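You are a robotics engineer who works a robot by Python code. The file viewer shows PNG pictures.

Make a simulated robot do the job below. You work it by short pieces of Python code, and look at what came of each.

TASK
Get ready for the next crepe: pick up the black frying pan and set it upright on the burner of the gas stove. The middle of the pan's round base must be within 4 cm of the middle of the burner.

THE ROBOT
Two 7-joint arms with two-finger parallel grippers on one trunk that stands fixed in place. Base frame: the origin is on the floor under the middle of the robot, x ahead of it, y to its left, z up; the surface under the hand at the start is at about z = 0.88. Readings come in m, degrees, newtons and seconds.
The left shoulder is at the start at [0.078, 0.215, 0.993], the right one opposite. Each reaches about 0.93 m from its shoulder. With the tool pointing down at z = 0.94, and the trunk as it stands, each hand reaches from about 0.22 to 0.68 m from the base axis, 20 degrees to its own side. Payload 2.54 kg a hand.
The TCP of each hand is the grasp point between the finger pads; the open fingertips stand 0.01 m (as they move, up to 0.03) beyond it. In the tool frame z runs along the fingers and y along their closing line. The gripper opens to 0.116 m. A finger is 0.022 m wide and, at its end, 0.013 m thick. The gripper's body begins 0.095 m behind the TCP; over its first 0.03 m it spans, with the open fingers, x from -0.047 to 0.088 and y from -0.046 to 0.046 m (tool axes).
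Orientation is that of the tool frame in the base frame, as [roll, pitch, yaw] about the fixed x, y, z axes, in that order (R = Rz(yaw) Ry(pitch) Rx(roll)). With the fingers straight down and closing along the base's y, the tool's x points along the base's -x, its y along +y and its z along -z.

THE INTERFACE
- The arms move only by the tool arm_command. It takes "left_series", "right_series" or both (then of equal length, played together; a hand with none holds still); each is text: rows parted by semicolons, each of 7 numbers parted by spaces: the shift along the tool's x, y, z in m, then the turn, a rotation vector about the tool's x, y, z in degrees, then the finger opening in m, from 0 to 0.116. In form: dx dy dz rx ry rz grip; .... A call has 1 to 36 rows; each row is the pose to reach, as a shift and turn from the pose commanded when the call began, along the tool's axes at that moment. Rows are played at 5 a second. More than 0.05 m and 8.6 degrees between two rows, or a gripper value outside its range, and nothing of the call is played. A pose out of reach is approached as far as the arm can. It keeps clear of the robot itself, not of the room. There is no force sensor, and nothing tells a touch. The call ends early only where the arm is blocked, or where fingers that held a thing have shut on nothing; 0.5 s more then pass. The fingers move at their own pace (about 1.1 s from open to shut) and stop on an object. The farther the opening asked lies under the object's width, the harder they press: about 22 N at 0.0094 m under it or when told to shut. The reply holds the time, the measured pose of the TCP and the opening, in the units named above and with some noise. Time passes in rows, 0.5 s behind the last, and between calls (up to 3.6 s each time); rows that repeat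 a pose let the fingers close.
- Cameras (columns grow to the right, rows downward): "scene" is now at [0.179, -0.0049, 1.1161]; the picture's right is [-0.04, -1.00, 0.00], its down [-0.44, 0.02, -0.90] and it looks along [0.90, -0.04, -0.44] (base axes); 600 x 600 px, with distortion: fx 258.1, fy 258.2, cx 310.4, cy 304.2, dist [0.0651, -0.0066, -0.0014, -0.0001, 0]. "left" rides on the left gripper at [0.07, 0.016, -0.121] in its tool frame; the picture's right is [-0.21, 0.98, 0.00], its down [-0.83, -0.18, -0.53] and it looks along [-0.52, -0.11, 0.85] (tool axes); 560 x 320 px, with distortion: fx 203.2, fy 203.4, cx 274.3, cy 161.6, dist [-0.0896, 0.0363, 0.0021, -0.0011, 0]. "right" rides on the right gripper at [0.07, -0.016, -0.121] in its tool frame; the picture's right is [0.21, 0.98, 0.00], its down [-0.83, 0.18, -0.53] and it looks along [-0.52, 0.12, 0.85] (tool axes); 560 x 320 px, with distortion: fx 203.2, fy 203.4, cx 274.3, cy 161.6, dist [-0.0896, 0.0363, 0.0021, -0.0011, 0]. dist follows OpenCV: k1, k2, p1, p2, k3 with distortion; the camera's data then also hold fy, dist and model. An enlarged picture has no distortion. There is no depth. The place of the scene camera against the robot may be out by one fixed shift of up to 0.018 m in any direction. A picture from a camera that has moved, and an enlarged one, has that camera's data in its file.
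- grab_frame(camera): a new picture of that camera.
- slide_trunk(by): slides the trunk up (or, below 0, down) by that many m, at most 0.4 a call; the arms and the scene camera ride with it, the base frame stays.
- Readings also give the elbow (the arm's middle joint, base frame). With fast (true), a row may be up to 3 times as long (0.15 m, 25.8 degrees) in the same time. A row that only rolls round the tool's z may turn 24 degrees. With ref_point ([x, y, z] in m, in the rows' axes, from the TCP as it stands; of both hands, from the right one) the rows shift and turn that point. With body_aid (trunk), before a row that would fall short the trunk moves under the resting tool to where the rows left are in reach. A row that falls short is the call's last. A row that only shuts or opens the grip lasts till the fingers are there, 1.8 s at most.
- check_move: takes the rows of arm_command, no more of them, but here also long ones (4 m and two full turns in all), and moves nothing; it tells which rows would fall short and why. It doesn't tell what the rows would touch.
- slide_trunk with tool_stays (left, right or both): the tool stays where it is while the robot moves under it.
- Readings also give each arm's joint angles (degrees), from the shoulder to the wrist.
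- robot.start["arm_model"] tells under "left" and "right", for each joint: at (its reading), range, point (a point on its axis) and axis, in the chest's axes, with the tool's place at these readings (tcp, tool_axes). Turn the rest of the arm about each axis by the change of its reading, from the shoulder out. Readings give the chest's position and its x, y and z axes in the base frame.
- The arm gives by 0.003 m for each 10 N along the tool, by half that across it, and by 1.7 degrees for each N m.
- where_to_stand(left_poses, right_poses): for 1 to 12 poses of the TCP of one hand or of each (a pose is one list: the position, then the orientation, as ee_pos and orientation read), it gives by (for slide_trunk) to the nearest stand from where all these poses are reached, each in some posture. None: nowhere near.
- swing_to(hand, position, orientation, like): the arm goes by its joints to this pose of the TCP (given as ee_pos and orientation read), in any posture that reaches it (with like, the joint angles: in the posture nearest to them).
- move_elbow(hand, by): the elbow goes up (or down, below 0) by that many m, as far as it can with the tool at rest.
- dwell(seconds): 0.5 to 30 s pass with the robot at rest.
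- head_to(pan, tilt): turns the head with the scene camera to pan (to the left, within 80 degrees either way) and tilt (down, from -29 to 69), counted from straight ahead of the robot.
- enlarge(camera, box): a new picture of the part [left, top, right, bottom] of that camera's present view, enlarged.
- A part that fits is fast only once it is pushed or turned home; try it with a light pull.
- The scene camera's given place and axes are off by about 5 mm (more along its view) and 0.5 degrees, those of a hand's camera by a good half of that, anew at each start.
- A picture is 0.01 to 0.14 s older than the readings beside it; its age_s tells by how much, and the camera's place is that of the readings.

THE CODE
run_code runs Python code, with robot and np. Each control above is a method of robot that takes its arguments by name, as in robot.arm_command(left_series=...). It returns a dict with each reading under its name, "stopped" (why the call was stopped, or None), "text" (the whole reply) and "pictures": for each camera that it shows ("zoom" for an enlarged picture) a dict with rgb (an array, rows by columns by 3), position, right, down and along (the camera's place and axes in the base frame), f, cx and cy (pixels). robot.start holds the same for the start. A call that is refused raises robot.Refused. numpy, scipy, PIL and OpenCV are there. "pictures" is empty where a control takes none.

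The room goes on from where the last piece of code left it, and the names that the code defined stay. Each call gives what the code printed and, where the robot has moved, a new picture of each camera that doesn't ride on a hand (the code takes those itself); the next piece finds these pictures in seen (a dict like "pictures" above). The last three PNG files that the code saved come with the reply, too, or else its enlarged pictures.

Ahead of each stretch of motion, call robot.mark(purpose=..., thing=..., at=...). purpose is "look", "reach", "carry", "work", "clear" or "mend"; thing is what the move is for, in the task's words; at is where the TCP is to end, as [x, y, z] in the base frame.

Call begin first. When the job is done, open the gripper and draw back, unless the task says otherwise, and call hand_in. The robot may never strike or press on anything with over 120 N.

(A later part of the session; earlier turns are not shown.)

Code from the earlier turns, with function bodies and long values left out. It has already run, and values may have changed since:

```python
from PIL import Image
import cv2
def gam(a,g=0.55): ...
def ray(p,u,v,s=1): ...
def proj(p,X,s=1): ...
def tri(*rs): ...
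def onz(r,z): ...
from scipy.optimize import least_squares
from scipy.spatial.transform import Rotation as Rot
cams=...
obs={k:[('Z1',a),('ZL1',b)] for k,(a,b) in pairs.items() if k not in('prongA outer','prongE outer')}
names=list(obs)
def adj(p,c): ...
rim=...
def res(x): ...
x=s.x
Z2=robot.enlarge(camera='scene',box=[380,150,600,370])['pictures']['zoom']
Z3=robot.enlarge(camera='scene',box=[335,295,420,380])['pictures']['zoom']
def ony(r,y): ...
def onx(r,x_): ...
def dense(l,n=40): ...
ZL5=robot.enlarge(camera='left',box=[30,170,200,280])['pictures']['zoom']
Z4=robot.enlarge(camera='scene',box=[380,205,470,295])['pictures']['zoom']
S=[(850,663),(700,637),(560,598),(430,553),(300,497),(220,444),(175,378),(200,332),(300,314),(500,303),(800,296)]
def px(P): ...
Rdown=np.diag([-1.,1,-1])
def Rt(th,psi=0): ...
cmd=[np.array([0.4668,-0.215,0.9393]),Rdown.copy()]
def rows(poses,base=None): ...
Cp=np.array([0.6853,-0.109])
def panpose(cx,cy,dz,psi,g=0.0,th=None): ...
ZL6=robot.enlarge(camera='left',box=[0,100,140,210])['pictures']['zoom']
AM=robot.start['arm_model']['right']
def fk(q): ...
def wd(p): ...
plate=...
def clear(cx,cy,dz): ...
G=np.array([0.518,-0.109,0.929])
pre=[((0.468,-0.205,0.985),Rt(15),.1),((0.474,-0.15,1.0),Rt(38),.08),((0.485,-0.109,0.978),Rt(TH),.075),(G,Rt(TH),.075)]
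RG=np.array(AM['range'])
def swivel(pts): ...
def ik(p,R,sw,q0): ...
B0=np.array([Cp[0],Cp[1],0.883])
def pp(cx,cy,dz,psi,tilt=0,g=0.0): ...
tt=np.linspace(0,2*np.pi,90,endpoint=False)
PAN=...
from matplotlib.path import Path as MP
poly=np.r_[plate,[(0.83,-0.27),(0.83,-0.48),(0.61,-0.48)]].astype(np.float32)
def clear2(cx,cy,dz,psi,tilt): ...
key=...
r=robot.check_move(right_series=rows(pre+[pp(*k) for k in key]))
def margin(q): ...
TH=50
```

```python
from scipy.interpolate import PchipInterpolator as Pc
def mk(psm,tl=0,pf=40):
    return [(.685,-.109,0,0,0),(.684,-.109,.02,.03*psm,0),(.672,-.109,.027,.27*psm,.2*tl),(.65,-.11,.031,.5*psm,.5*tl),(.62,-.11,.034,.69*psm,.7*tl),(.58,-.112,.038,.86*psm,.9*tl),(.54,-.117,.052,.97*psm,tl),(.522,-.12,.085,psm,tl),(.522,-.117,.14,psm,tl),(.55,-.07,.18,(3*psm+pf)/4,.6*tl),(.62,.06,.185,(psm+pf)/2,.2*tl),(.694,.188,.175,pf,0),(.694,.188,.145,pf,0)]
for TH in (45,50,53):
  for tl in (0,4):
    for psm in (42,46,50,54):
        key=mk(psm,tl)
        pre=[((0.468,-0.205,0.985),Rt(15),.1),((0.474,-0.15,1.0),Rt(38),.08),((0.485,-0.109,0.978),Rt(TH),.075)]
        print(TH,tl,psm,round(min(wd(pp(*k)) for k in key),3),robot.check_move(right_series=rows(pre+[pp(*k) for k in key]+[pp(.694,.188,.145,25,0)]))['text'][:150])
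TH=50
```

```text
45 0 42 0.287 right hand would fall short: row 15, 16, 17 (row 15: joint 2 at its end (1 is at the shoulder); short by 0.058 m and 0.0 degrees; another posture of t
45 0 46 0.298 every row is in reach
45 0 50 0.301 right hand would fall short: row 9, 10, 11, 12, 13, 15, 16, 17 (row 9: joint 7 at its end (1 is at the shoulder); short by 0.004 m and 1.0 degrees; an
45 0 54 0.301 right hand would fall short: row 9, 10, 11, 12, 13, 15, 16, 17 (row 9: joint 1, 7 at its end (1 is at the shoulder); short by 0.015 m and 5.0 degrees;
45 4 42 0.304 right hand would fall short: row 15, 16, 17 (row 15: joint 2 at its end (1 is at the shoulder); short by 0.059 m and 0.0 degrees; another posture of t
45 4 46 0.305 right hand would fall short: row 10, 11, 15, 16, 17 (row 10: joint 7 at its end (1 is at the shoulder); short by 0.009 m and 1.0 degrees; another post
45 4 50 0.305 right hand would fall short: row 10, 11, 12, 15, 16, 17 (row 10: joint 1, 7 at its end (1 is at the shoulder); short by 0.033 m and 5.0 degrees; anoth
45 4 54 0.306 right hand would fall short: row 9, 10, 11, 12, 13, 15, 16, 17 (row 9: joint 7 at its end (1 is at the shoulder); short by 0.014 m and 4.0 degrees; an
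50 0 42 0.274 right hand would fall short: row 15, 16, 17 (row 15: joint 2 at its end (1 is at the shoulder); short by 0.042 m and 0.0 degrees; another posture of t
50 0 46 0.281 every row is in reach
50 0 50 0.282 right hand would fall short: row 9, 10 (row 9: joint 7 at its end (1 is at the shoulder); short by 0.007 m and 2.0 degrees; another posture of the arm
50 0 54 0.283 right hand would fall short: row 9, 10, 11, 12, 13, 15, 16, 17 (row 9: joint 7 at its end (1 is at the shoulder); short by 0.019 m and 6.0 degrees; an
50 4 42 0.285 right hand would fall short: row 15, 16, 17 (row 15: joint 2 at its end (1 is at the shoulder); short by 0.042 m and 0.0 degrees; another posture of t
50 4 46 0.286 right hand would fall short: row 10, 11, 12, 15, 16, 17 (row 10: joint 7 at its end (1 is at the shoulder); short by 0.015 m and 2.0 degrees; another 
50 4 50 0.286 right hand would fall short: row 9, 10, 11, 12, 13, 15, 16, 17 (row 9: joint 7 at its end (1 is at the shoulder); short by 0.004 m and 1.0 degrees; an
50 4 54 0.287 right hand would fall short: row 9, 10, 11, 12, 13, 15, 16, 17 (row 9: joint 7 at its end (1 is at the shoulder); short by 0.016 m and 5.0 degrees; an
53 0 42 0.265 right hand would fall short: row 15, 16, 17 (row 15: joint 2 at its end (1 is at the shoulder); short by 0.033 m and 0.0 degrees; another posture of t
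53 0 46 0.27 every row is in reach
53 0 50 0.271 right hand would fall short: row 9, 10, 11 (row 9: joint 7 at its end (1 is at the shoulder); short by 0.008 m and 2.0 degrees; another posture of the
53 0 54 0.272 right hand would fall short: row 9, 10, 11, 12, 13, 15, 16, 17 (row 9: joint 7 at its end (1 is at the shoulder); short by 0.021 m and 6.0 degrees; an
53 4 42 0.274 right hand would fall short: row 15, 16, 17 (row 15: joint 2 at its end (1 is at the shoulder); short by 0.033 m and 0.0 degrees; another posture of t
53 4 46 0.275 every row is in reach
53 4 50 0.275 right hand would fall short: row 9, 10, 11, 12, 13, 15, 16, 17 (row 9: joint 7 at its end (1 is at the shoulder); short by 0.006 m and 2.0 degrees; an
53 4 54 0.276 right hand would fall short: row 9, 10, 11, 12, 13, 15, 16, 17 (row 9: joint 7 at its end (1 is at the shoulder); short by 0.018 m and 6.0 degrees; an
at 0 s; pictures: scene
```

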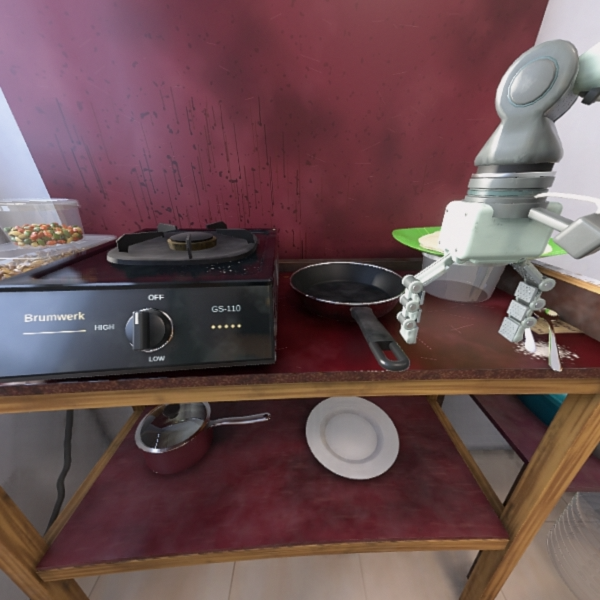

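```python
q0=np.array(AM['at'])
def sim(qa,qb,n=11):
    for s_ in np.linspace(0,1,n):
        t,R,pts=fk(qa+(qb-qa)*s_)
        print(round(s_,2),'tcp',t.round(3),'z',R[:,2].round(2),'y',R[:,1].round(2),'elb',pts[3].round(2),'wr',pts[5].round(2))
for sw in (75,100,120):
    qb=ik(np.array([0.475,-0.109,1.0]),Rt(50),sw,np.array([119,45,-101,136,-119,84,-85.]))
    print(sw,qb.round(0));sim(q0,qb)
key=[(.685,-.109,0,0,0),(.684,-.109,.022,0,0),(.665,-.109,.03,8,3),(.63,-.11,.036,18,7),(.585,-.113,.042,26,9),(.54,-.119,.06,31,10),(.52,-.121,.10,33,10),(.52,-.117,.145,34,9),(.55,-.07,.185,35,5),(.62,.06,.19,38,1),(.694,.188,.175,40,0),(.694,.188,.145,40,0)]
for sw in (90,110,130):
    q=np.array([119,45,-101,136,-119,84,-85.]);print('sw',sw)
    for k in key:
        p=pp(*k);q=ik(p[0],p[1],sw,q)
        print(q.round(0),fk(q)[2][3].round(2),'!' if margin(q).min()<0 else '')
```

```text
75 [ 126.   45.  -90.  137. -104.   90.  -88.]
0.0 tcp [ 0.466 -0.214  0.94 ] z [-0.  0. -1.] y [0. 1. 0.] elb [ 0.21 -0.43  1.23] wr [ 0.47 -0.21  1.18]
0.1 tcp [ 0.457 -0.302  0.965] z [ 0.12 -0.01 -0.99] y [0.23 0.97 0.02] elb [ 0.14 -0.48  1.22] wr [ 0.43 -0.3   1.2 ]
0.2 tcp [ 0.438 -0.362  0.967] z [ 0.2   0.02 -0.98] y [0.4  0.91 0.11] elb [ 0.08 -0.51  1.18] wr [ 0.39 -0.37  1.2 ]
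0.3 tcp [ 0.426 -0.388  0.95 ] z [ 0.27  0.08 -0.96] y [0.49 0.84 0.21] elb [ 0.05 -0.54  1.12] wr [ 0.36 -0.41  1.18]
0.4 tcp [ 0.428 -0.381  0.929] z [ 0.32  0.16 -0.93] y [0.51 0.8  0.31] elb [ 0.05 -0.56  1.06] wr [ 0.35 -0.42  1.15]
0.5 tcp [ 0.443 -0.347  0.915] z [ 0.36  0.22 -0.91] y [0.47 0.8  0.38] elb [ 0.08 -0.56  1.01] wr [ 0.36 -0.4   1.13]
0.6 tcp [ 0.462 -0.295  0.916] z [ 0.4   0.26 -0.88] y [0.39 0.82 0.42] elb [ 0.13 -0.56  0.99] wr [ 0.37 -0.35  1.12]
0.7 tcp [ 0.476 -0.235  0.93 ] z [ 0.45  0.25 -0.86] y [0.27 0.88 0.4 ] elb [ 0.19 -0.55  0.99] wr [ 0.37 -0.29  1.13]
0.8 tcp [ 0.481 -0.179  0.952] z [ 0.53  0.2  -0.83] y [0.15 0.93 0.32] elb [ 0.24 -0.52  1.02] wr [ 0.36 -0.23  1.15]
0.9 tcp [ 0.479 -0.135  0.975] z [ 0.64  0.11 -0.76] y [0.05 0.98 0.18] elb [ 0.28 -0.49  1.08] wr [ 0.33 -0.16  1.15]
1.0 tcp [ 0.475 -0.109  1.   ] z [ 0.77  0.   -0.64] y [-0.  1. -0.] elb [ 0.29 -0.45  1.15] wr [ 0.29 -0.11  1.15]
100 [  96.   39.  -60.  137. -114.  113.  -96.]
0.0 tcp [ 0.466 -0.214  0.94 ] z [-0.  0. -1.] y [0. 1. 0.] elb [ 0.21 -0.43  1.23] wr [ 0.47 -0.21  1.18]
0.1 tcp [ 0.454 -0.299  0.959] z [ 0.09 -0.02 -1.  ] y [ 0.19  0.98 -0.01] elb [ 0.15 -0.48  1.21] wr [ 0.43 -0.29  1.19]
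0.2 tcp [ 0.434 -0.358  0.957] z [ 0.14 -0.02 -0.99] y [0.34 0.94 0.03] elb [ 0.1  -0.52  1.17] wr [ 0.4  -0.35  1.19]
0.3 tcp [ 0.418 -0.389  0.939] z [ 0.18  0.01 -0.98] y [0.43 0.9  0.09] elb [ 0.07 -0.54  1.12] wr [ 0.38 -0.39  1.17]
0.4 tcp [ 0.415 -0.392  0.915] z [ 0.22  0.05 -0.97] y [0.46 0.87 0.15] elb [ 0.07 -0.56  1.05] wr [ 0.36 -0.41  1.14]
0.5 tcp [ 0.426 -0.371  0.897] z [ 0.26  0.09 -0.96] y [0.45 0.87 0.2 ] elb [ 0.1  -0.56  1.  ] wr [ 0.36 -0.39  1.12]
0.6 tcp [ 0.445 -0.332  0.891] z [ 0.31  0.11 -0.94] y [0.39 0.89 0.23] elb [ 0.14 -0.56  0.96] wr [ 0.37 -0.36  1.11]
0.7 tcp [ 0.465 -0.28   0.901] z [ 0.39  0.1  -0.92] y [0.3  0.93 0.23] elb [ 0.2  -0.54  0.94] wr [ 0.37 -0.3   1.12]
0.8 tcp [ 0.479 -0.222  0.926] z [ 0.49  0.07 -0.87] y [0.19 0.96 0.19] elb [ 0.26 -0.51  0.95] wr [ 0.36 -0.24  1.13]
0.9 tcp [ 0.483 -0.164  0.961] z [ 0.62  0.03 -0.78] y [0.09 0.99 0.11] elb [ 0.32 -0.47  0.98] wr [ 0.34 -0.17  1.14]
1.0 tcp [ 0.475 -0.109  1.   ] z [ 0.77 -0.   -0.64] y [-0.  1. -0.] elb [ 0.36 -0.42  1.03] wr [ 0.29 -0.11  1.15]
120 [  79.   28.  -42.  137. -126.  129. -107.]
0.0 tcp [ 0.466 -0.214  0.94 ] z [-0.  0. -1.] y [0. 1. 0.] elb [ 0.21 -0.43  1.23] wr [ 0.47 -0.21  1.18]
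0.1 tcp [ 0.453 -0.301  0.955] z [ 0.07 -0.03 -1.  ] y [ 0.16  0.99 -0.02] elb [ 0.15 -0.48  1.21] wr [ 0.44 -0.29  1.19]
0.2 tcp [ 0.431 -0.363  0.948] z [ 0.11 -0.04 -0.99] y [ 0.28  0.96 -0.  ] elb [ 0.11 -0.52  1.16] wr [ 0.41 -0.35  1.18]
0.3 tcp [ 0.415 -0.397  0.927] z [ 0.14 -0.02 -0.99] y [0.36 0.93 0.03] elb [ 0.09 -0.55  1.1 ] wr [ 0.38 -0.39  1.16]
0.4 tcp [ 0.411 -0.403  0.9  ] z [ 0.17 -0.   -0.99] y [0.39 0.92 0.07] elb [ 0.09 -0.56  1.03] wr [ 0.37 -0.4   1.13]
0.5 tcp [ 0.421 -0.386  0.877] z [ 0.21  0.02 -0.98] y [0.38 0.92 0.1 ] elb [ 0.11 -0.56  0.97] wr [ 0.37 -0.39  1.11]
0.6 tcp [ 0.441 -0.349  0.869] z [ 0.27  0.03 -0.96] y [0.33 0.94 0.12] elb [ 0.16 -0.55  0.92] wr [ 0.38 -0.36  1.1 ]
0.7 tcp [ 0.465 -0.297  0.879] z [ 0.36  0.02 -0.93] y [0.26 0.96 0.12] elb [ 0.22 -0.52  0.89] wr [ 0.38 -0.3   1.1 ]
0.8 tcp [ 0.483 -0.237  0.907] z [ 0.47  0.01 -0.88] y [0.17 0.98 0.1 ] elb [ 0.28 -0.48  0.89] wr [ 0.37 -0.24  1.11]
0.9 tcp [ 0.488 -0.173  0.95 ] z [ 0.62 -0.   -0.79] y [0.08 1.   0.06] elb [ 0.34 -0.42  0.91] wr [ 0.34 -0.17  1.13]
1.0 tcp [ 0.475 -0.109  1.   ] z [ 0.77 -0.   -0.64] y [-0.  1. -0.] elb [ 0.39 -0.36  0.95] wr [ 0.29 -0.11  1.15]
sw 90
[ 100.   45.  -81.  136. -124.   96.  -93.] [ 0.34 -0.45  1.04] 
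[ 102.   45.  -79.  135. -120.   97.  -94.] [ 0.33 -0.45  1.05] 
[ 108.   54.  -80.  136. -110.   87. -105.] [ 0.28 -0.49  1.07] 
[ 122.   65.  -88.  136.  -94.   76. -123.] [ 0.22 -0.52  1.08] 
[ 146.   73. -109.  137.  -80.   70. -139.] [ 0.15 -0.54  1.09] 
[ 182.   74. -140.  137.  -66.   68. -152.] [ 0.09 -0.55  1.1 ] !
[ 195.   70. -148.  132.  -55.   69. -159.] [ 0.06 -0.54  1.12] !
[ 193.   67. -143.  126.  -50.   71. -162.] [ 0.06 -0.53  1.14] !
[ 167.   65. -115.  123.  -57.   71. -154.] [ 0.12 -0.52  1.15] 
[ 125.   47.  -76.  117.  -81.   74. -139.] [ 0.28 -0.46  1.14] 
[ 114.   25.  -74.  100.  -96.   73. -138.] [ 0.37 -0.35  1.13] 
[ 111.   26.  -75.  104.  -99.   71. -136.] [ 0.38 -0.35  1.11] 
sw 110
[  77.   38.  -58.  136. -134.  111. -105.] [ 0.36 -0.42  0.94] 
[  80.   37.  -56.  135. -130.  112. -105.] [ 0.36 -0.41  0.95] 
[  82.   47.  -51.  136. -117.  104. -113.] [ 0.33 -0.46  0.97] 
[  86.   58.  -48.  136. -101.   95. -125.] [ 0.28 -0.5   0.99] 
[  90.   68.  -48.  137.  -87.   89. -137.] [ 0.22 -0.53  1.01] 
[ 104.   77.  -56.  137.  -74.   86. -145.] [ 0.17 -0.55  1.03] 
[ 131.   78.  -78.  133.  -65.   85. -149.] [ 0.14 -0.55  1.06] 
[ 144.   75.  -86.  126.  -61.   86. -152.] [ 0.14 -0.55  1.08] 
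[ 125.   65.  -66.  123.  -68.   87. -146.] [ 0.21 -0.52  1.09] 
[ 104.   40.  -51.  117.  -91.   91. -138.] [ 0.35 -0.43  1.07] 
[  99.   19.  -55.  100. -108.   88. -141.] [ 0.41 -0.31  1.06] 
[  95.   20.  -56.  104. -110.   86. -140.] [ 0.41 -0.32  1.04] 
sw 130
[  60.   26.  -41.  136. -148.  122. -121.] [ 0.36 -0.36  0.85] !
[  64.   25.  -39.  135. -145.  125. -121.] [ 0.37 -0.35  0.87] !
[  66.   33.  -33.  136. -128.  120. -124.] [ 0.36 -0.4   0.89] !
[  68.   43.  -26.  136. -109.  113. -130.] [ 0.33 -0.45  0.91] 
[  69.   53.  -21.  137.  -94.  108. -137.] [ 0.29 -0.49  0.93] 
[  72.   62.  -18.  137.  -80.  104. -141.] [ 0.25 -0.52  0.96] 
[  85.   66.  -25.  133.  -72.  103. -143.] [ 0.23 -0.53  1.  ] 
[  98.   65.  -34.  126.  -69.  103. -144.] [ 0.23 -0.53  1.03] 
[  99.   54.  -33.  123.  -77.  104. -141.] [ 0.29 -0.49  1.04] 
[  91.   27.  -33.  117. -102.  108. -140.] [ 0.39 -0.36  1.01] 
[  87.    8.  -39.  100. -121.  102. -147.] [ 0.43 -0.25  0.99] 
[  84.   10.  -41.  104. -123.  101. -147.] [ 0.42 -0.26  0.97]
at 0 s; pictures: none, as the robot has not moved
```

```python
def mk2(pf=53,tl=15,pm=25):
    return [(.685,-.109,0,0,0),(.685,-.109,.022,0,.13*tl),(.665,-.109,.03,.2*pm,.45*tl),(.63,-.11,.036,.48*pm,.75*tl),(.585,-.112,.042,.72*pm,.95*tl),(.54,-.117,.058,.9*pm,tl),(.52,-.121,.095,pm,tl),(.52,-.117,.145,pm+1,.85*tl),(.55,-.07,.185,pm+5,.5*tl),(.62,.06,.19,pf-11,.12*tl),(.694,.188,.172,pf,0),(.694,.188,.145,pf,0)]
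for TH,gx in ((55,.516),(57,.515),(59,.514)):
  G=np.array([gx,-0.109,0.929])
  pre=[((0.47,-0.205,0.985),Rt(15),.1),((0.487,-0.15,1.005),Rt(42),.08),((0.502,-0.109,0.985),Rt(TH),.075)]
  for pf in (50,53,56):
    key=mk2(pf)
    print(TH,pf,[round(float(wd(p)),3) for p in pre[2:]+[pp(*k) for k in key[:7]]],robot.check_move(right_series=rows(pre+[pp(*k) for k in key]+[pp(.694,.198,.145,pf,0),pp(.694,.208,.145,pf,0),pp(.694,.218,.145,pf,0)]))['text'][:140])
for k in key:print(np.round(k,3),clear2(*k))
```

```text
55 50 [0.284, 0.276, 0.292, 0.298, 0.298, 0.292, 0.283, 0.306] right hand would fall short: row 17, 18 (row 17: joint 2 at its end (1 is at the shoulder); short by 0.01 m and 0.0 degrees; another posture
55 53 [0.284, 0.276, 0.292, 0.298, 0.298, 0.292, 0.283, 0.306] right hand would fall short: row 17, 18 (row 17: joint 2 at its end (1 is at the shoulder); short by 0.004 m and 0.0 degrees; another postur
55 56 [0.284, 0.276, 0.292, 0.298, 0.298, 0.292, 0.283, 0.306] right hand would fall short: row 18 (row 18: joint 2 at its end (1 is at the shoulder); short by 0.011 m and 0.0 degrees; another posture of
57 50 [0.278, 0.27, 0.285, 0.289, 0.29, 0.283, 0.275, 0.298] right hand would fall short: row 18 (row 18: joint 2 at its end (1 is at the shoulder); short by 0.013 m and 0.0 degrees; another posture of
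57 53 [0.278, 0.27, 0.285, 0.289, 0.29, 0.283, 0.275, 0.298] right hand would fall short: row 18 (row 18: joint 2 at its end (1 is at the shoulder); short by 0.007 m and 0.0 degrees; another posture of
57 56 [0.278, 0.27, 0.285, 0.289, 0.29, 0.283, 0.275, 0.298] every row is in reach
59 50 [0.271, 0.263, 0.278, 0.281, 0.281, 0.275, 0.268, 0.291] right hand would fall short: row 18 (row 18: joint 2 at its end (1 is at the shoulder); short by 0.006 m and 0.0 degrees; another posture of
59 53 [0.271, 0.263, 0.278, 0.281, 0.281, 0.275, 0.268, 0.291] every row is in reach
59 56 [0.271, 0.263, 0.278, 0.281, 0.281, 0.275, 0.268, 0.291] every row is in reach
[ 0.685 -0.109  0.     0.     0.   ] [0.064 0.024 0.061 0.   ]
[ 0.685 -0.109  0.022  0.     1.95 ] [0.041 0.024 0.061 0.019]
[ 0.665 -0.109  0.03   5.     6.75 ] [0.029 0.023 0.061 0.019]
[ 0.63  -0.11   0.036 12.    11.25 ] [0.021 0.021 0.065 0.017]
[ 0.585 -0.112  0.042 18.    14.25 ] [0.021 0.019 0.077 0.019]
[ 0.54  -0.117  0.058 22.5   15.   ] [0.022 0.021 0.098 0.033]
[ 0.52  -0.121  0.095 25.    15.   ] [0.03  0.025 0.111 0.07 ]
[ 0.52  -0.117  0.145 26.    12.75 ] [0.057 0.048 0.111 0.124]
[ 0.55  -0.07   0.185 30.     7.5  ] [0.1   0.057 0.085 0.173]
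[ 0.62  0.06  0.19 45.    1.8 ] [0.193 0.068 0.042 0.187]
[ 0.694  0.188  0.172 56.     0.   ] [0.297 0.053 0.027 0.172]
[ 0.694  0.188  0.145 56.     0.   ] [0.289 0.026 0.    0.145]
at 0 s; pictures: scene
```

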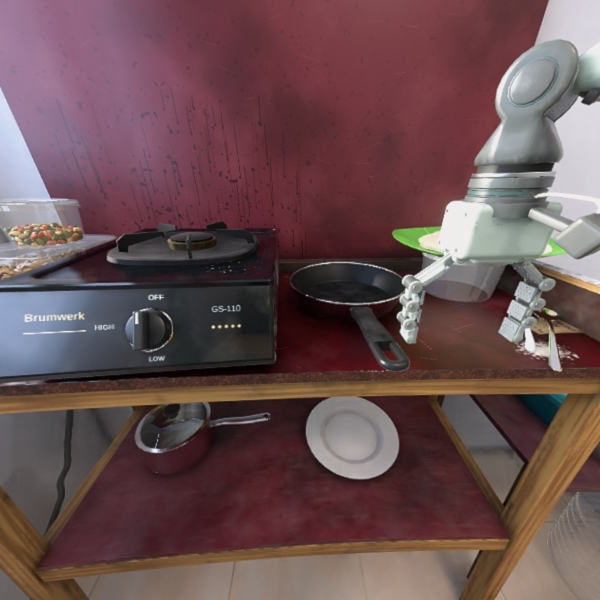

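```python
TH=58;G=np.array([0.515,-0.109,0.929])
def go(poses,**kw):
    s_=rows(poses);c=robot.check_move(right_series=s_)['text']
    if 'every row' not in c: print('NOT MOVED',c);return None
    r=robot.arm_command(right_series=s_,**kw)
    cmd[0]=np.array(poses[-1][0]);cmd[1]=poses[-1][1]
    print(r['text']);return r
ss=lambda u:u*u*(3-2*u)
f=Pc([0,.1,.3,.5,.75,1],np.array([[.4668,-.215,.9393],[.4668,-.215,.950],[.469,-.207,.986],[.478,-.17,1.002],[.492,-.12,.998],[.503,-.109,.978]]))
N=11
app=[(f(u),Rt(TH*ss(u)),0.116-0.041*min(1,u*1.25)) for u in np.arange(1,N+1)/N]
print(robot.check_move(right_series=rows(app+[pp(*k) for k in mk2(55)]))['text'])
robot.mark(purpose='reach',thing='black frying pan',at=G.tolist())
r=go(app)
R1=robot.grab_frame(camera='right')['pictures']['right']
Image.fromarray(R1['rgb']).resize((1680,960),Image.LANCZOS).save('R1.png')
ZL7=robot.enlarge(camera='left',box=[70,50,230,190])['pictures']['zoom']
Image.fromarray(gam(ZL7['rgb'],.8)).resize((1120,636),Image.LANCZOS).save('ZL7.png')
```

```text
every row is in reach
clock: 2.7
left_ee_pos: [0.4446, 0.1848, 1.2397]
left_orientation: [180.0, 0.1, 180.0]
left_grip_width: 0.1159
left_joint angles: [165.8, 19.1, -138.3, 64.2, -26.2, 115.0, -152.2]
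left_elbow: [0.1756, 0.3223, 1.3123]
right_ee_pos: [0.5025, -0.109, 0.9798]
right_orientation: [179.5, 58.1, 179.7]
right_grip_width: 0.0756
right_joint angles: [-31.1, 142.0, 57.2, 140.4, -115.6, 69.3, -72.9]
right_elbow: [0.2362, -0.4161, 1.2324]
right joints allow a turn about the tool's z of: [250.0, -100.0]
trunk travel left (down, up): [-0.23, 0.059]
chest position: [0.0485, 0.0004, 0.9931]
chest axes: [[1.0, 0.0, 0.0001], [0.0, 1.0, 0.0], [-0.0001, 0.0, 1.0]]
head pan, tilt: [-2.5, 26.3]
at 3 s; pictures: scene, R1.png, ZL7.png
```

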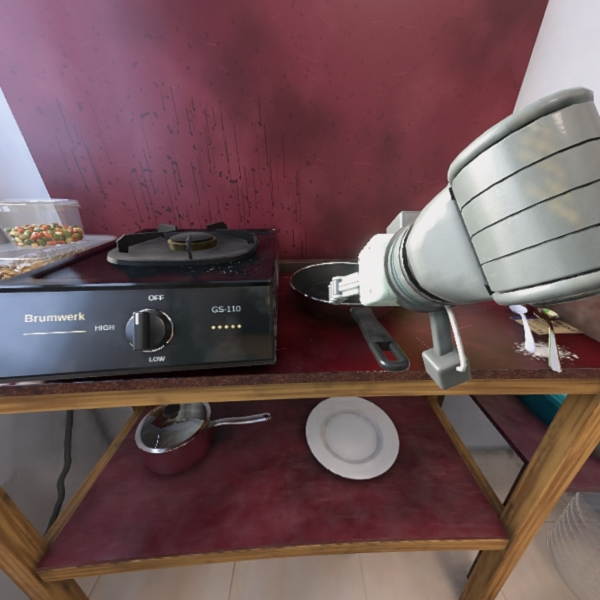

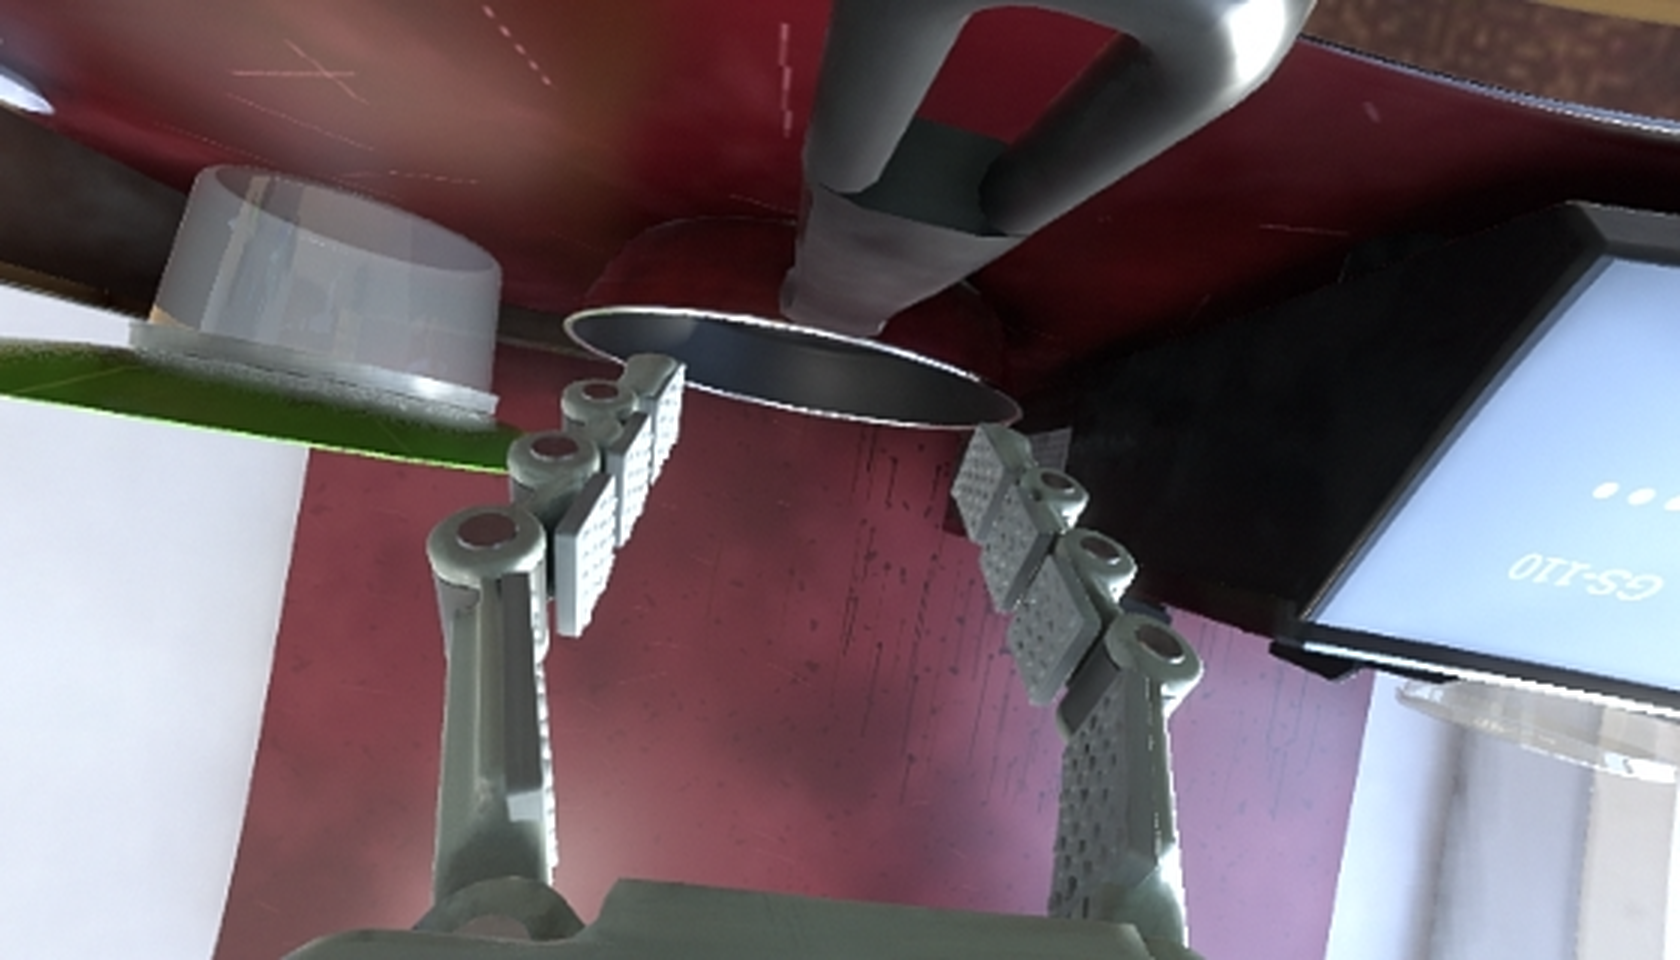

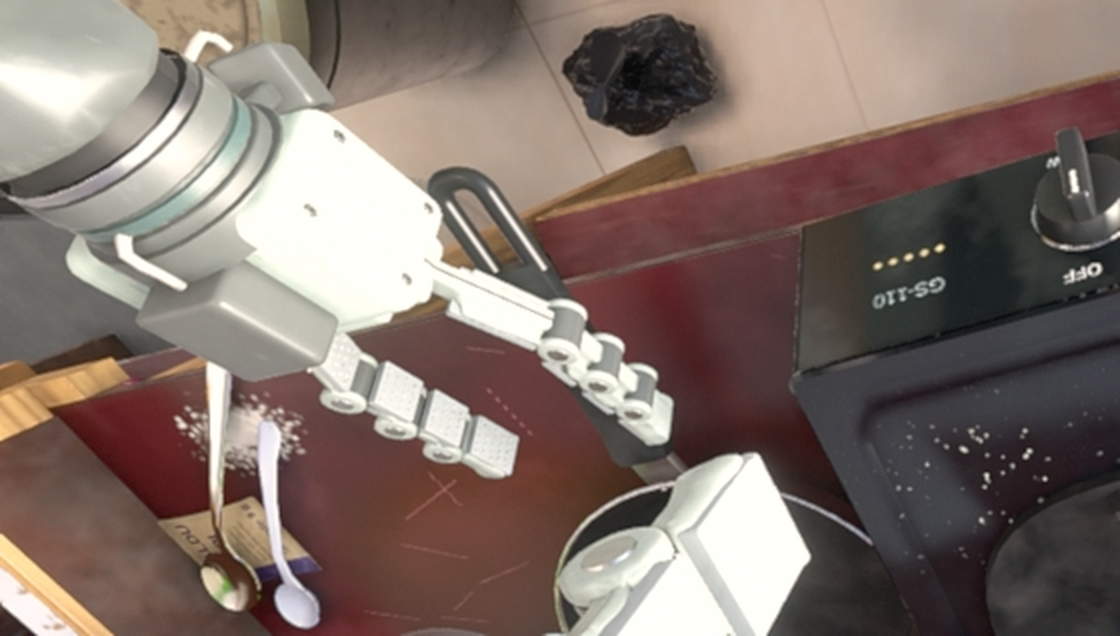

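```python
def adjc(p,c):
    M=np.stack([p['right'],p['down'],p['along']],1)
    return adj(p,np.r_[M@c[:3],M@c[3:]])
cams.update({'R1':(R1,'r'),'Z2':(Z2,'s'),'ZL6':(ZL6,'l'),'ZL7':(ZL7,'l')});SC={'R1':3,'ZL6':3}
for n,uv in {'cross':(325,73),'dash0':(487,10),'dash1':(547,82),'scr':(1372,112),'scr2':(1263,226),'d5':(1605,490),'hend':(925,224),'hstart':(835,332)}.items(): obs[n].append(('R1',uv))
rim['R1']=[(567,323),(650,311),(760,316),(900,350),(1020,415),(930,425),(800,409),(700,388)]
T0=(np.array([0.4668,-0.215,0.9393]),Rdown);T1=(np.array(r['right_ee_pos']),Rot.from_euler('xyz',r['right_orientation'],degrees=True).as_matrix())
scr=[('Z2',T0,1,(448,540)),('Z2',T0,-1,(360,498)),('ZL6',T0,1,(783,350)),('ZL6',T0,-1,(903,489)),('ZL7',T1,1,(430,209)),('ZL7',T1,-1,(407,279))]
def res2(x):
    C={'s':x[0:6],'l':x[6:12],'r':x[12:18]};AA={k:adjc(p,C[c]) for k,(p,c) in cams.items()}
    r=list(x[0:3]/0.011)+list(x[3:6]/np.radians(.5))
    for i in(6,12): r+=list(x[i:i+3]/0.003)+list(x[i+3:i+6]/np.radians(.3))
    for n,Xi in zip(names,x[25:].reshape(-1,3)):
        for c,uv in obs[n]: r+=list((proj(AA[c],Xi,SC.get(c,2))[0]-uv)/(8 if n[0]=='h' else 3))
    for c,l in rim.items():
        Cc=np.c_[x[18]+x[21]*np.cos(t9),x[19]+x[21]*np.sin(t9),x[20]+0*t9];U=proj(AA[c],Cc,SC.get(c,2))
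        for uv in l:
            i=np.argmin(np.linalg.norm(U-uv,axis=1));d=U[(i+1)%len(U)]-U[i-1];d/=np.linalg.norm(d);e=uv-U[i];r.append((d[0]*e[1]-d[1]*e[0])/3)
    for c,T,sg,uv in scr: r+=list((proj(AA[c],T[0]+T[1]@(x[22:25]*[sg,1,1]),SC.get(c,2))[0]-uv)/3)
    return np.array(r)
t9=np.linspace(0,2*np.pi,720,endpoint=False)
s2=least_squares(res2,np.r_[np.zeros(18),x[18:22],.017,.044,-.112,x[22:]],loss='soft_l1');x2=s2.x
print(s2.cost,x2[:18].reshape(3,6),'rim',x2[18:22],x2[22:25])
for n,X in zip(names,x2[25:].reshape(-1,3)):print(n,X)
C={'s':x2[0:6],'l':x2[6:12],'r':x2[12:18]}
cams.update({'Z4':(Z4,'s'),'ZL5':(ZL5,'l'),'Z3':(Z3,'s')})
A={k:adjc(p,C[c]) for k,(p,c) in cams.items()}
print('loop end',tri(ray(A['Z0'],950,1018,2),ray(A['ZL3'],380,66,2),ray(A['ZR1'],860,74,2)))
print('vein',tri(ray(A['Z4'],847,657,2),ray(A['ZL5'],828,222,3),ray(A['R1'],412,462,3)))
print('corner',tri(ray(A['Z1'],1125,728,2),ray(A['ZL3'],938,405,2),ray(A['R1'],1283,638,3)))
print('stove side',[onz(ray(A['ZL1'],*uv,2),0.997) for uv in [(28,15),(200,350),(325,587)]])
print(np.array([onz(ray(A['Z4'],*uv,2),1.003) for uv in S])[:,:2].T)
```

```text
18.497404143003614 [[ 0.0051 -0.0061  0.0122  0.0002  0.002  -0.0035]
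 [ 0.0004  0.0024  0.004  -0.0046  0.0096  0.0077]
 [ 0.0008 -0.0024  0.0038  0.0015  0.0023 -0.0018]] rim [ 0.6911 -0.1084  0.9263  0.1161] [ 0.0169  0.045  -0.1085]
cap [0.6983 0.1891 1.0122]
prongA inner [0.6562 0.1758 1.0245]
prongB inner [0.6759 0.2281 1.0239]
prongB outer [0.6449 0.2724 1.0248]
prongC inner [0.731  0.227  1.0242]
prongC outer [0.7637 0.2707 1.024 ]
prongD inner [0.7451 0.1732 1.0248]
prongD outer [0.7962 0.1564 1.0243]
prongE inner [0.7007 0.1431 1.0246]
corner back [0.8525 0.05   0.9976]
d1 [0.4746 0.0971 0.9476]
d5 [0.4765 0.0658 0.9474]
dash0 [ 0.5126 -0.2054  0.882 ]
dash1 [ 0.545  -0.2017  0.8781]
cross [ 0.5695 -0.2793  0.8769]
scr [ 0.4756 -0.0082  0.879 ]
scr2 [0.523  0.0106 0.8791]
hend [ 0.441  -0.1072  0.9437]
hstart [ 0.5567 -0.1068  0.9303]
loop end (array([ 0.397 , -0.1065,  0.9447]), [0.0008, 0.0009, 0.0007])
vein (array([ 0.6129, -0.2524,  0.9969]), [0.0006, 0.0015, 0.0014])
corner (array([0.5073, 0.0249, 0.9962]), [0.0002, 0.0006, 0.0007])
stove side [array([0.5057, 0.0253, 0.997 ]), array([0.6794, 0.0334, 0.997 ]), array([0.8609, 0.0435, 0.997 ])]
[[ 0.591   0.603   0.6219  0.6454  0.6778  0.7123  0.7615  0.8008  0.8173
   0.8272  0.833 ]
 [-0.24   -0.2274 -0.218  -0.2106 -0.2047 -0.205  -0.2144 -0.2317 -0.2553
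  -0.2956 -0.3539]]
at 3 s; pictures: none, as the robot has not moved
```

```python
G=np.array([0.519,-0.107,0.9255]);ZT=0.879;B0=np.array([0.691,-0.108,ZT]);BUR=np.array([0.699,0.189,1.0243])
p0=cmd[0].copy()
dn=[(p0+(G-p0)*ss(u),Rt(TH),0.075-0.012*u) for u in np.arange(1,5)/4]+[(G,Rt(TH),0.0)]
robot.mark(purpose='reach',thing='black frying pan',at=G.tolist())
r=go(dn)
def snap(tag,lbox=[70,50,250,240]):
    a=robot.grab_frame(camera='right')['pictures']['right']
    Image.fromarray(gam(a['rgb'],.8)).resize((1680,960),Image.LANCZOS).save('R%s.png'%tag)
    b=robot.enlarge(camera='left',box=lbox)['pictures']['zoom']
    Image.fromarray(gam(b['rgb'],.8)).resize((1680,954),Image.LANCZOS).save('L%s.png'%tag)
    return a,b
R2,L2=snap('2')
```

```text
clock: 4.8
left_ee_pos: [0.4447, 0.1848, 1.2397]
left_orientation: [180.0, 0.1, 180.0]
left_grip_width: 0.1159
left_joint angles: [165.7, 19.0, -138.3, 64.0, -26.2, 115.2, -152.2]
left_elbow: [0.1759, 0.3156, 1.3118]
right_ee_pos: [0.5195, -0.1071, 0.9256]
right_orientation: [-179.8, 58.2, -179.9]
right_grip_width: 0.0347
right_joint angles: [-43.4, 143.0, 56.7, 140.5, -128.2, 73.7, -68.0]
right_elbow: [0.2869, -0.4123, 1.1956]
right joints allow a turn about the tool's z of: [250.0, -100.0]
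trunk travel left (down, up): [-0.23, 0.059]
chest position: [0.0471, 0.0002, 0.9931]
chest axes: [[1.0, 0.0, 0.0], [0.0, 1.0, 0.0], [0.0, 0.0, 1.0]]
head pan, tilt: [-2.5, 26.3]
at 5 s; pictures: scene, R2.png, L2.png
```

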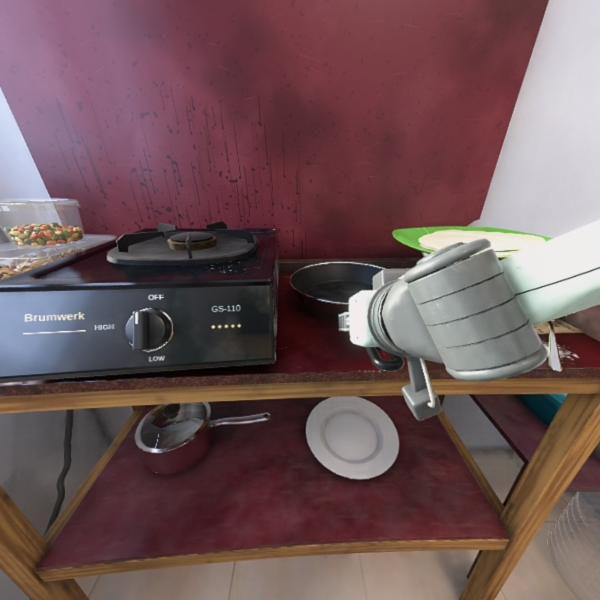

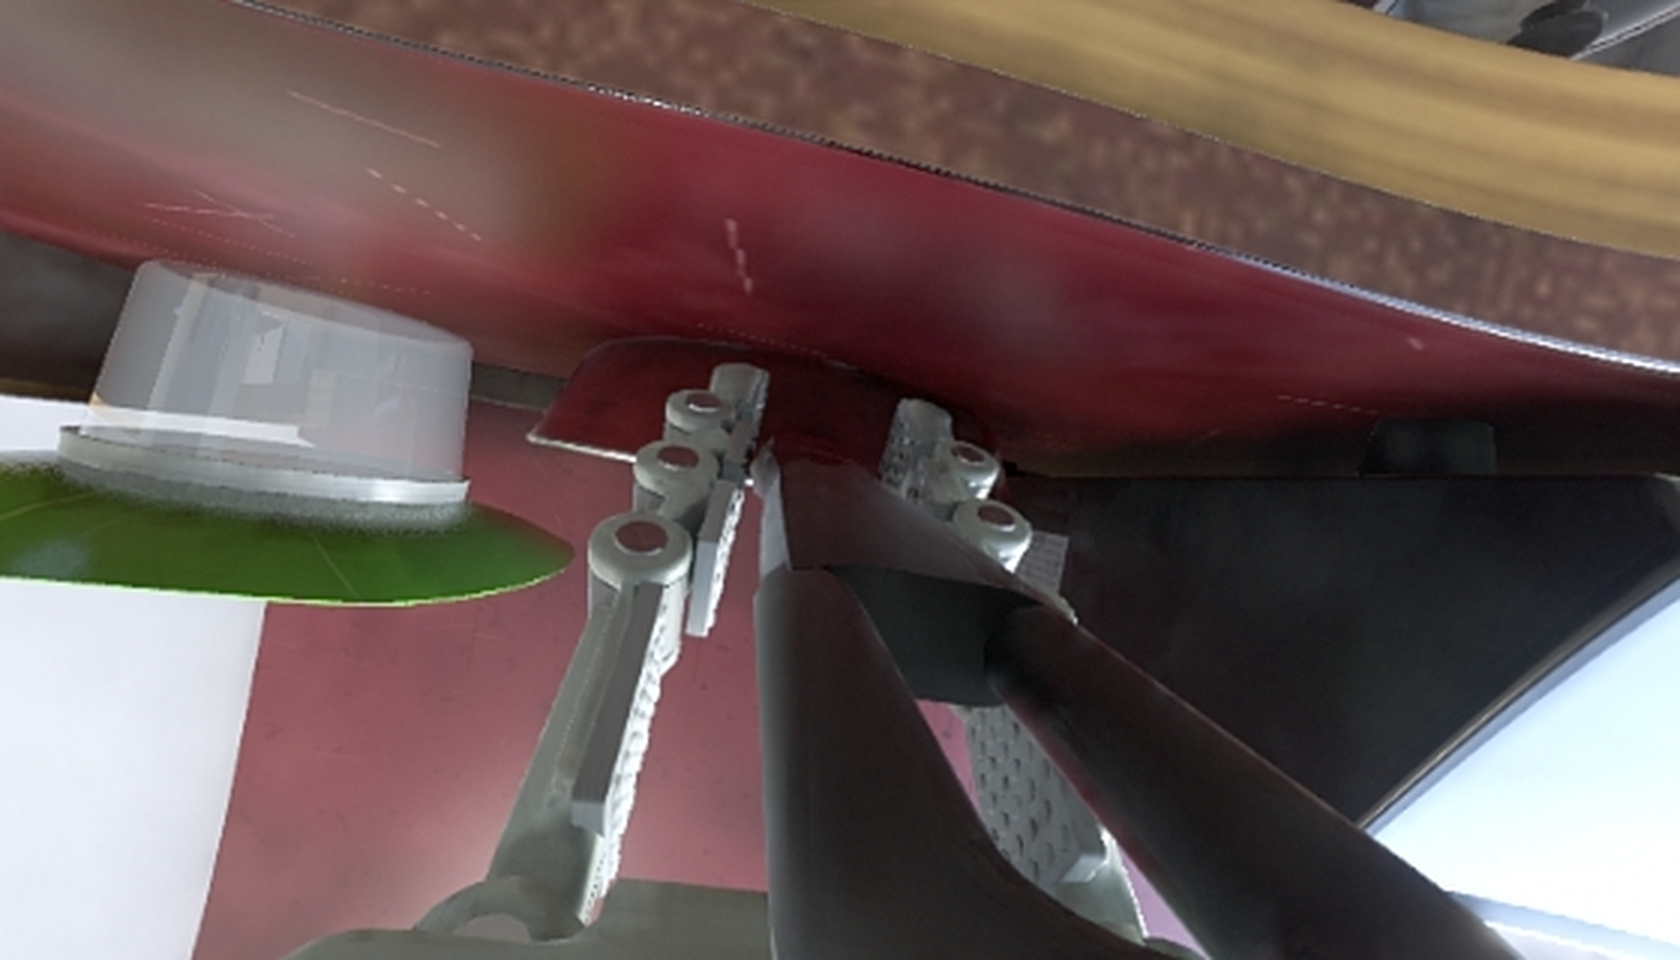

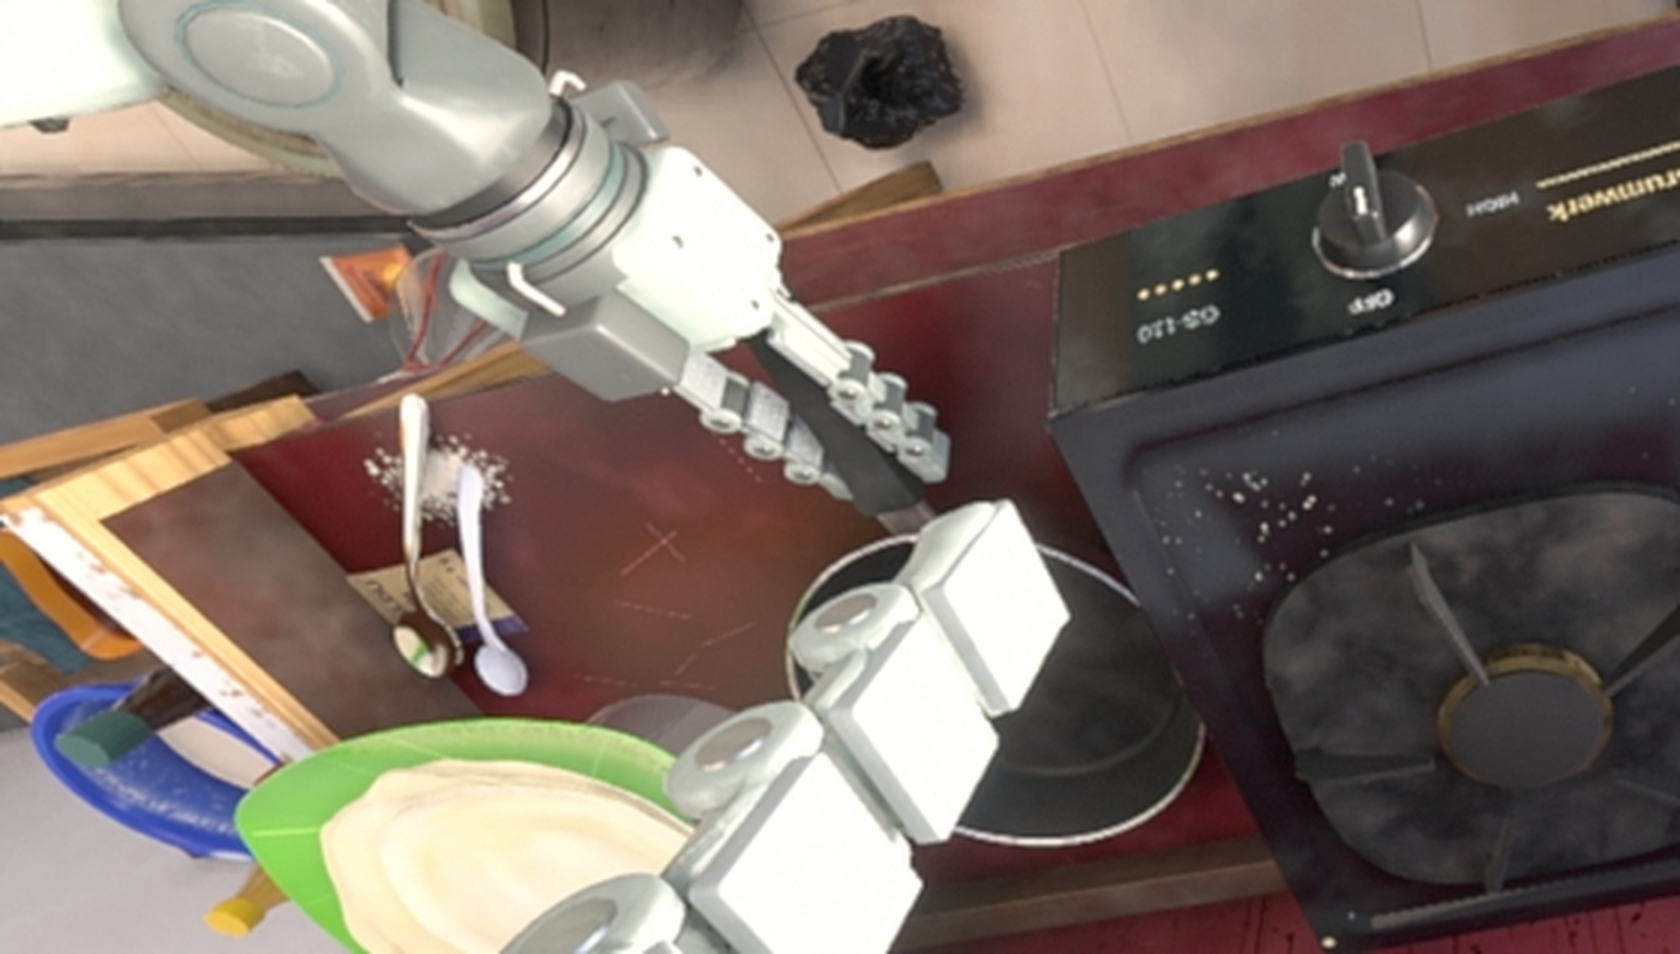

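```python
print('plate tip',tri(ray(adjc(R2,C['r']),573,552,3),ray(A['Z4'],178,390,2)))
def pp(cx,cy,dz,psi,tilt=0,g=0.0):
    Rp=Rot.from_euler('z',psi,degrees=True).as_matrix()@Rot.from_euler('y',tilt,degrees=True).as_matrix()
    return (np.array([cx,cy,ZT+dz])+Rp@(G-B0),Rp@Rt(TH),g)
up=[pp(.691,-.108,.006,0),pp(.6905,-.108,.018,0),pp(.689,-.108,.026,.5)]
robot.mark(purpose='carry',thing='black frying pan',at=pp(*BUR[:2],.1453,55)[0].tolist())
r=go(up)
R3,L3=snap('3')
```

```text
plate tip (array([ 0.7902, -0.2271,  0.9955]), [0.0016, 0.0016])
clock: 5.9
left_ee_pos: [0.4452, 0.1848, 1.2393]
left_orientation: [180.0, 0.1, 180.0]
left_grip_width: 0.1159
left_joint angles: [165.8, 19.1, -138.3, 64.1, -26.2, 115.1, -152.2]
left_elbow: [0.1743, 0.3199, 1.3136]
right_ee_pos: [0.5163, -0.1083, 0.9495]
right_orientation: [179.5, 57.8, 179.9]
right_grip_width: 0.0347
right_joint angles: [-43.3, 139.5, 62.3, 140.0, -123.2, 74.9, -73.9]
right_elbow: [0.275, -0.4306, 1.1892]
right joints allow a turn about the tool's z of: [250.0, -100.0]
trunk travel left (down, up): [-0.23, 0.059]
chest position: [0.0486, 0.0003, 0.9934]
chest axes: [[1.0, 0.0, -0.0006], [0.0, 1.0, -0.0001], [0.0006, 0.0001, 1.0]]
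head pan, tilt: [-2.5, 26.3]
at 6 s; pictures: scene, R3.png, L3.png
```

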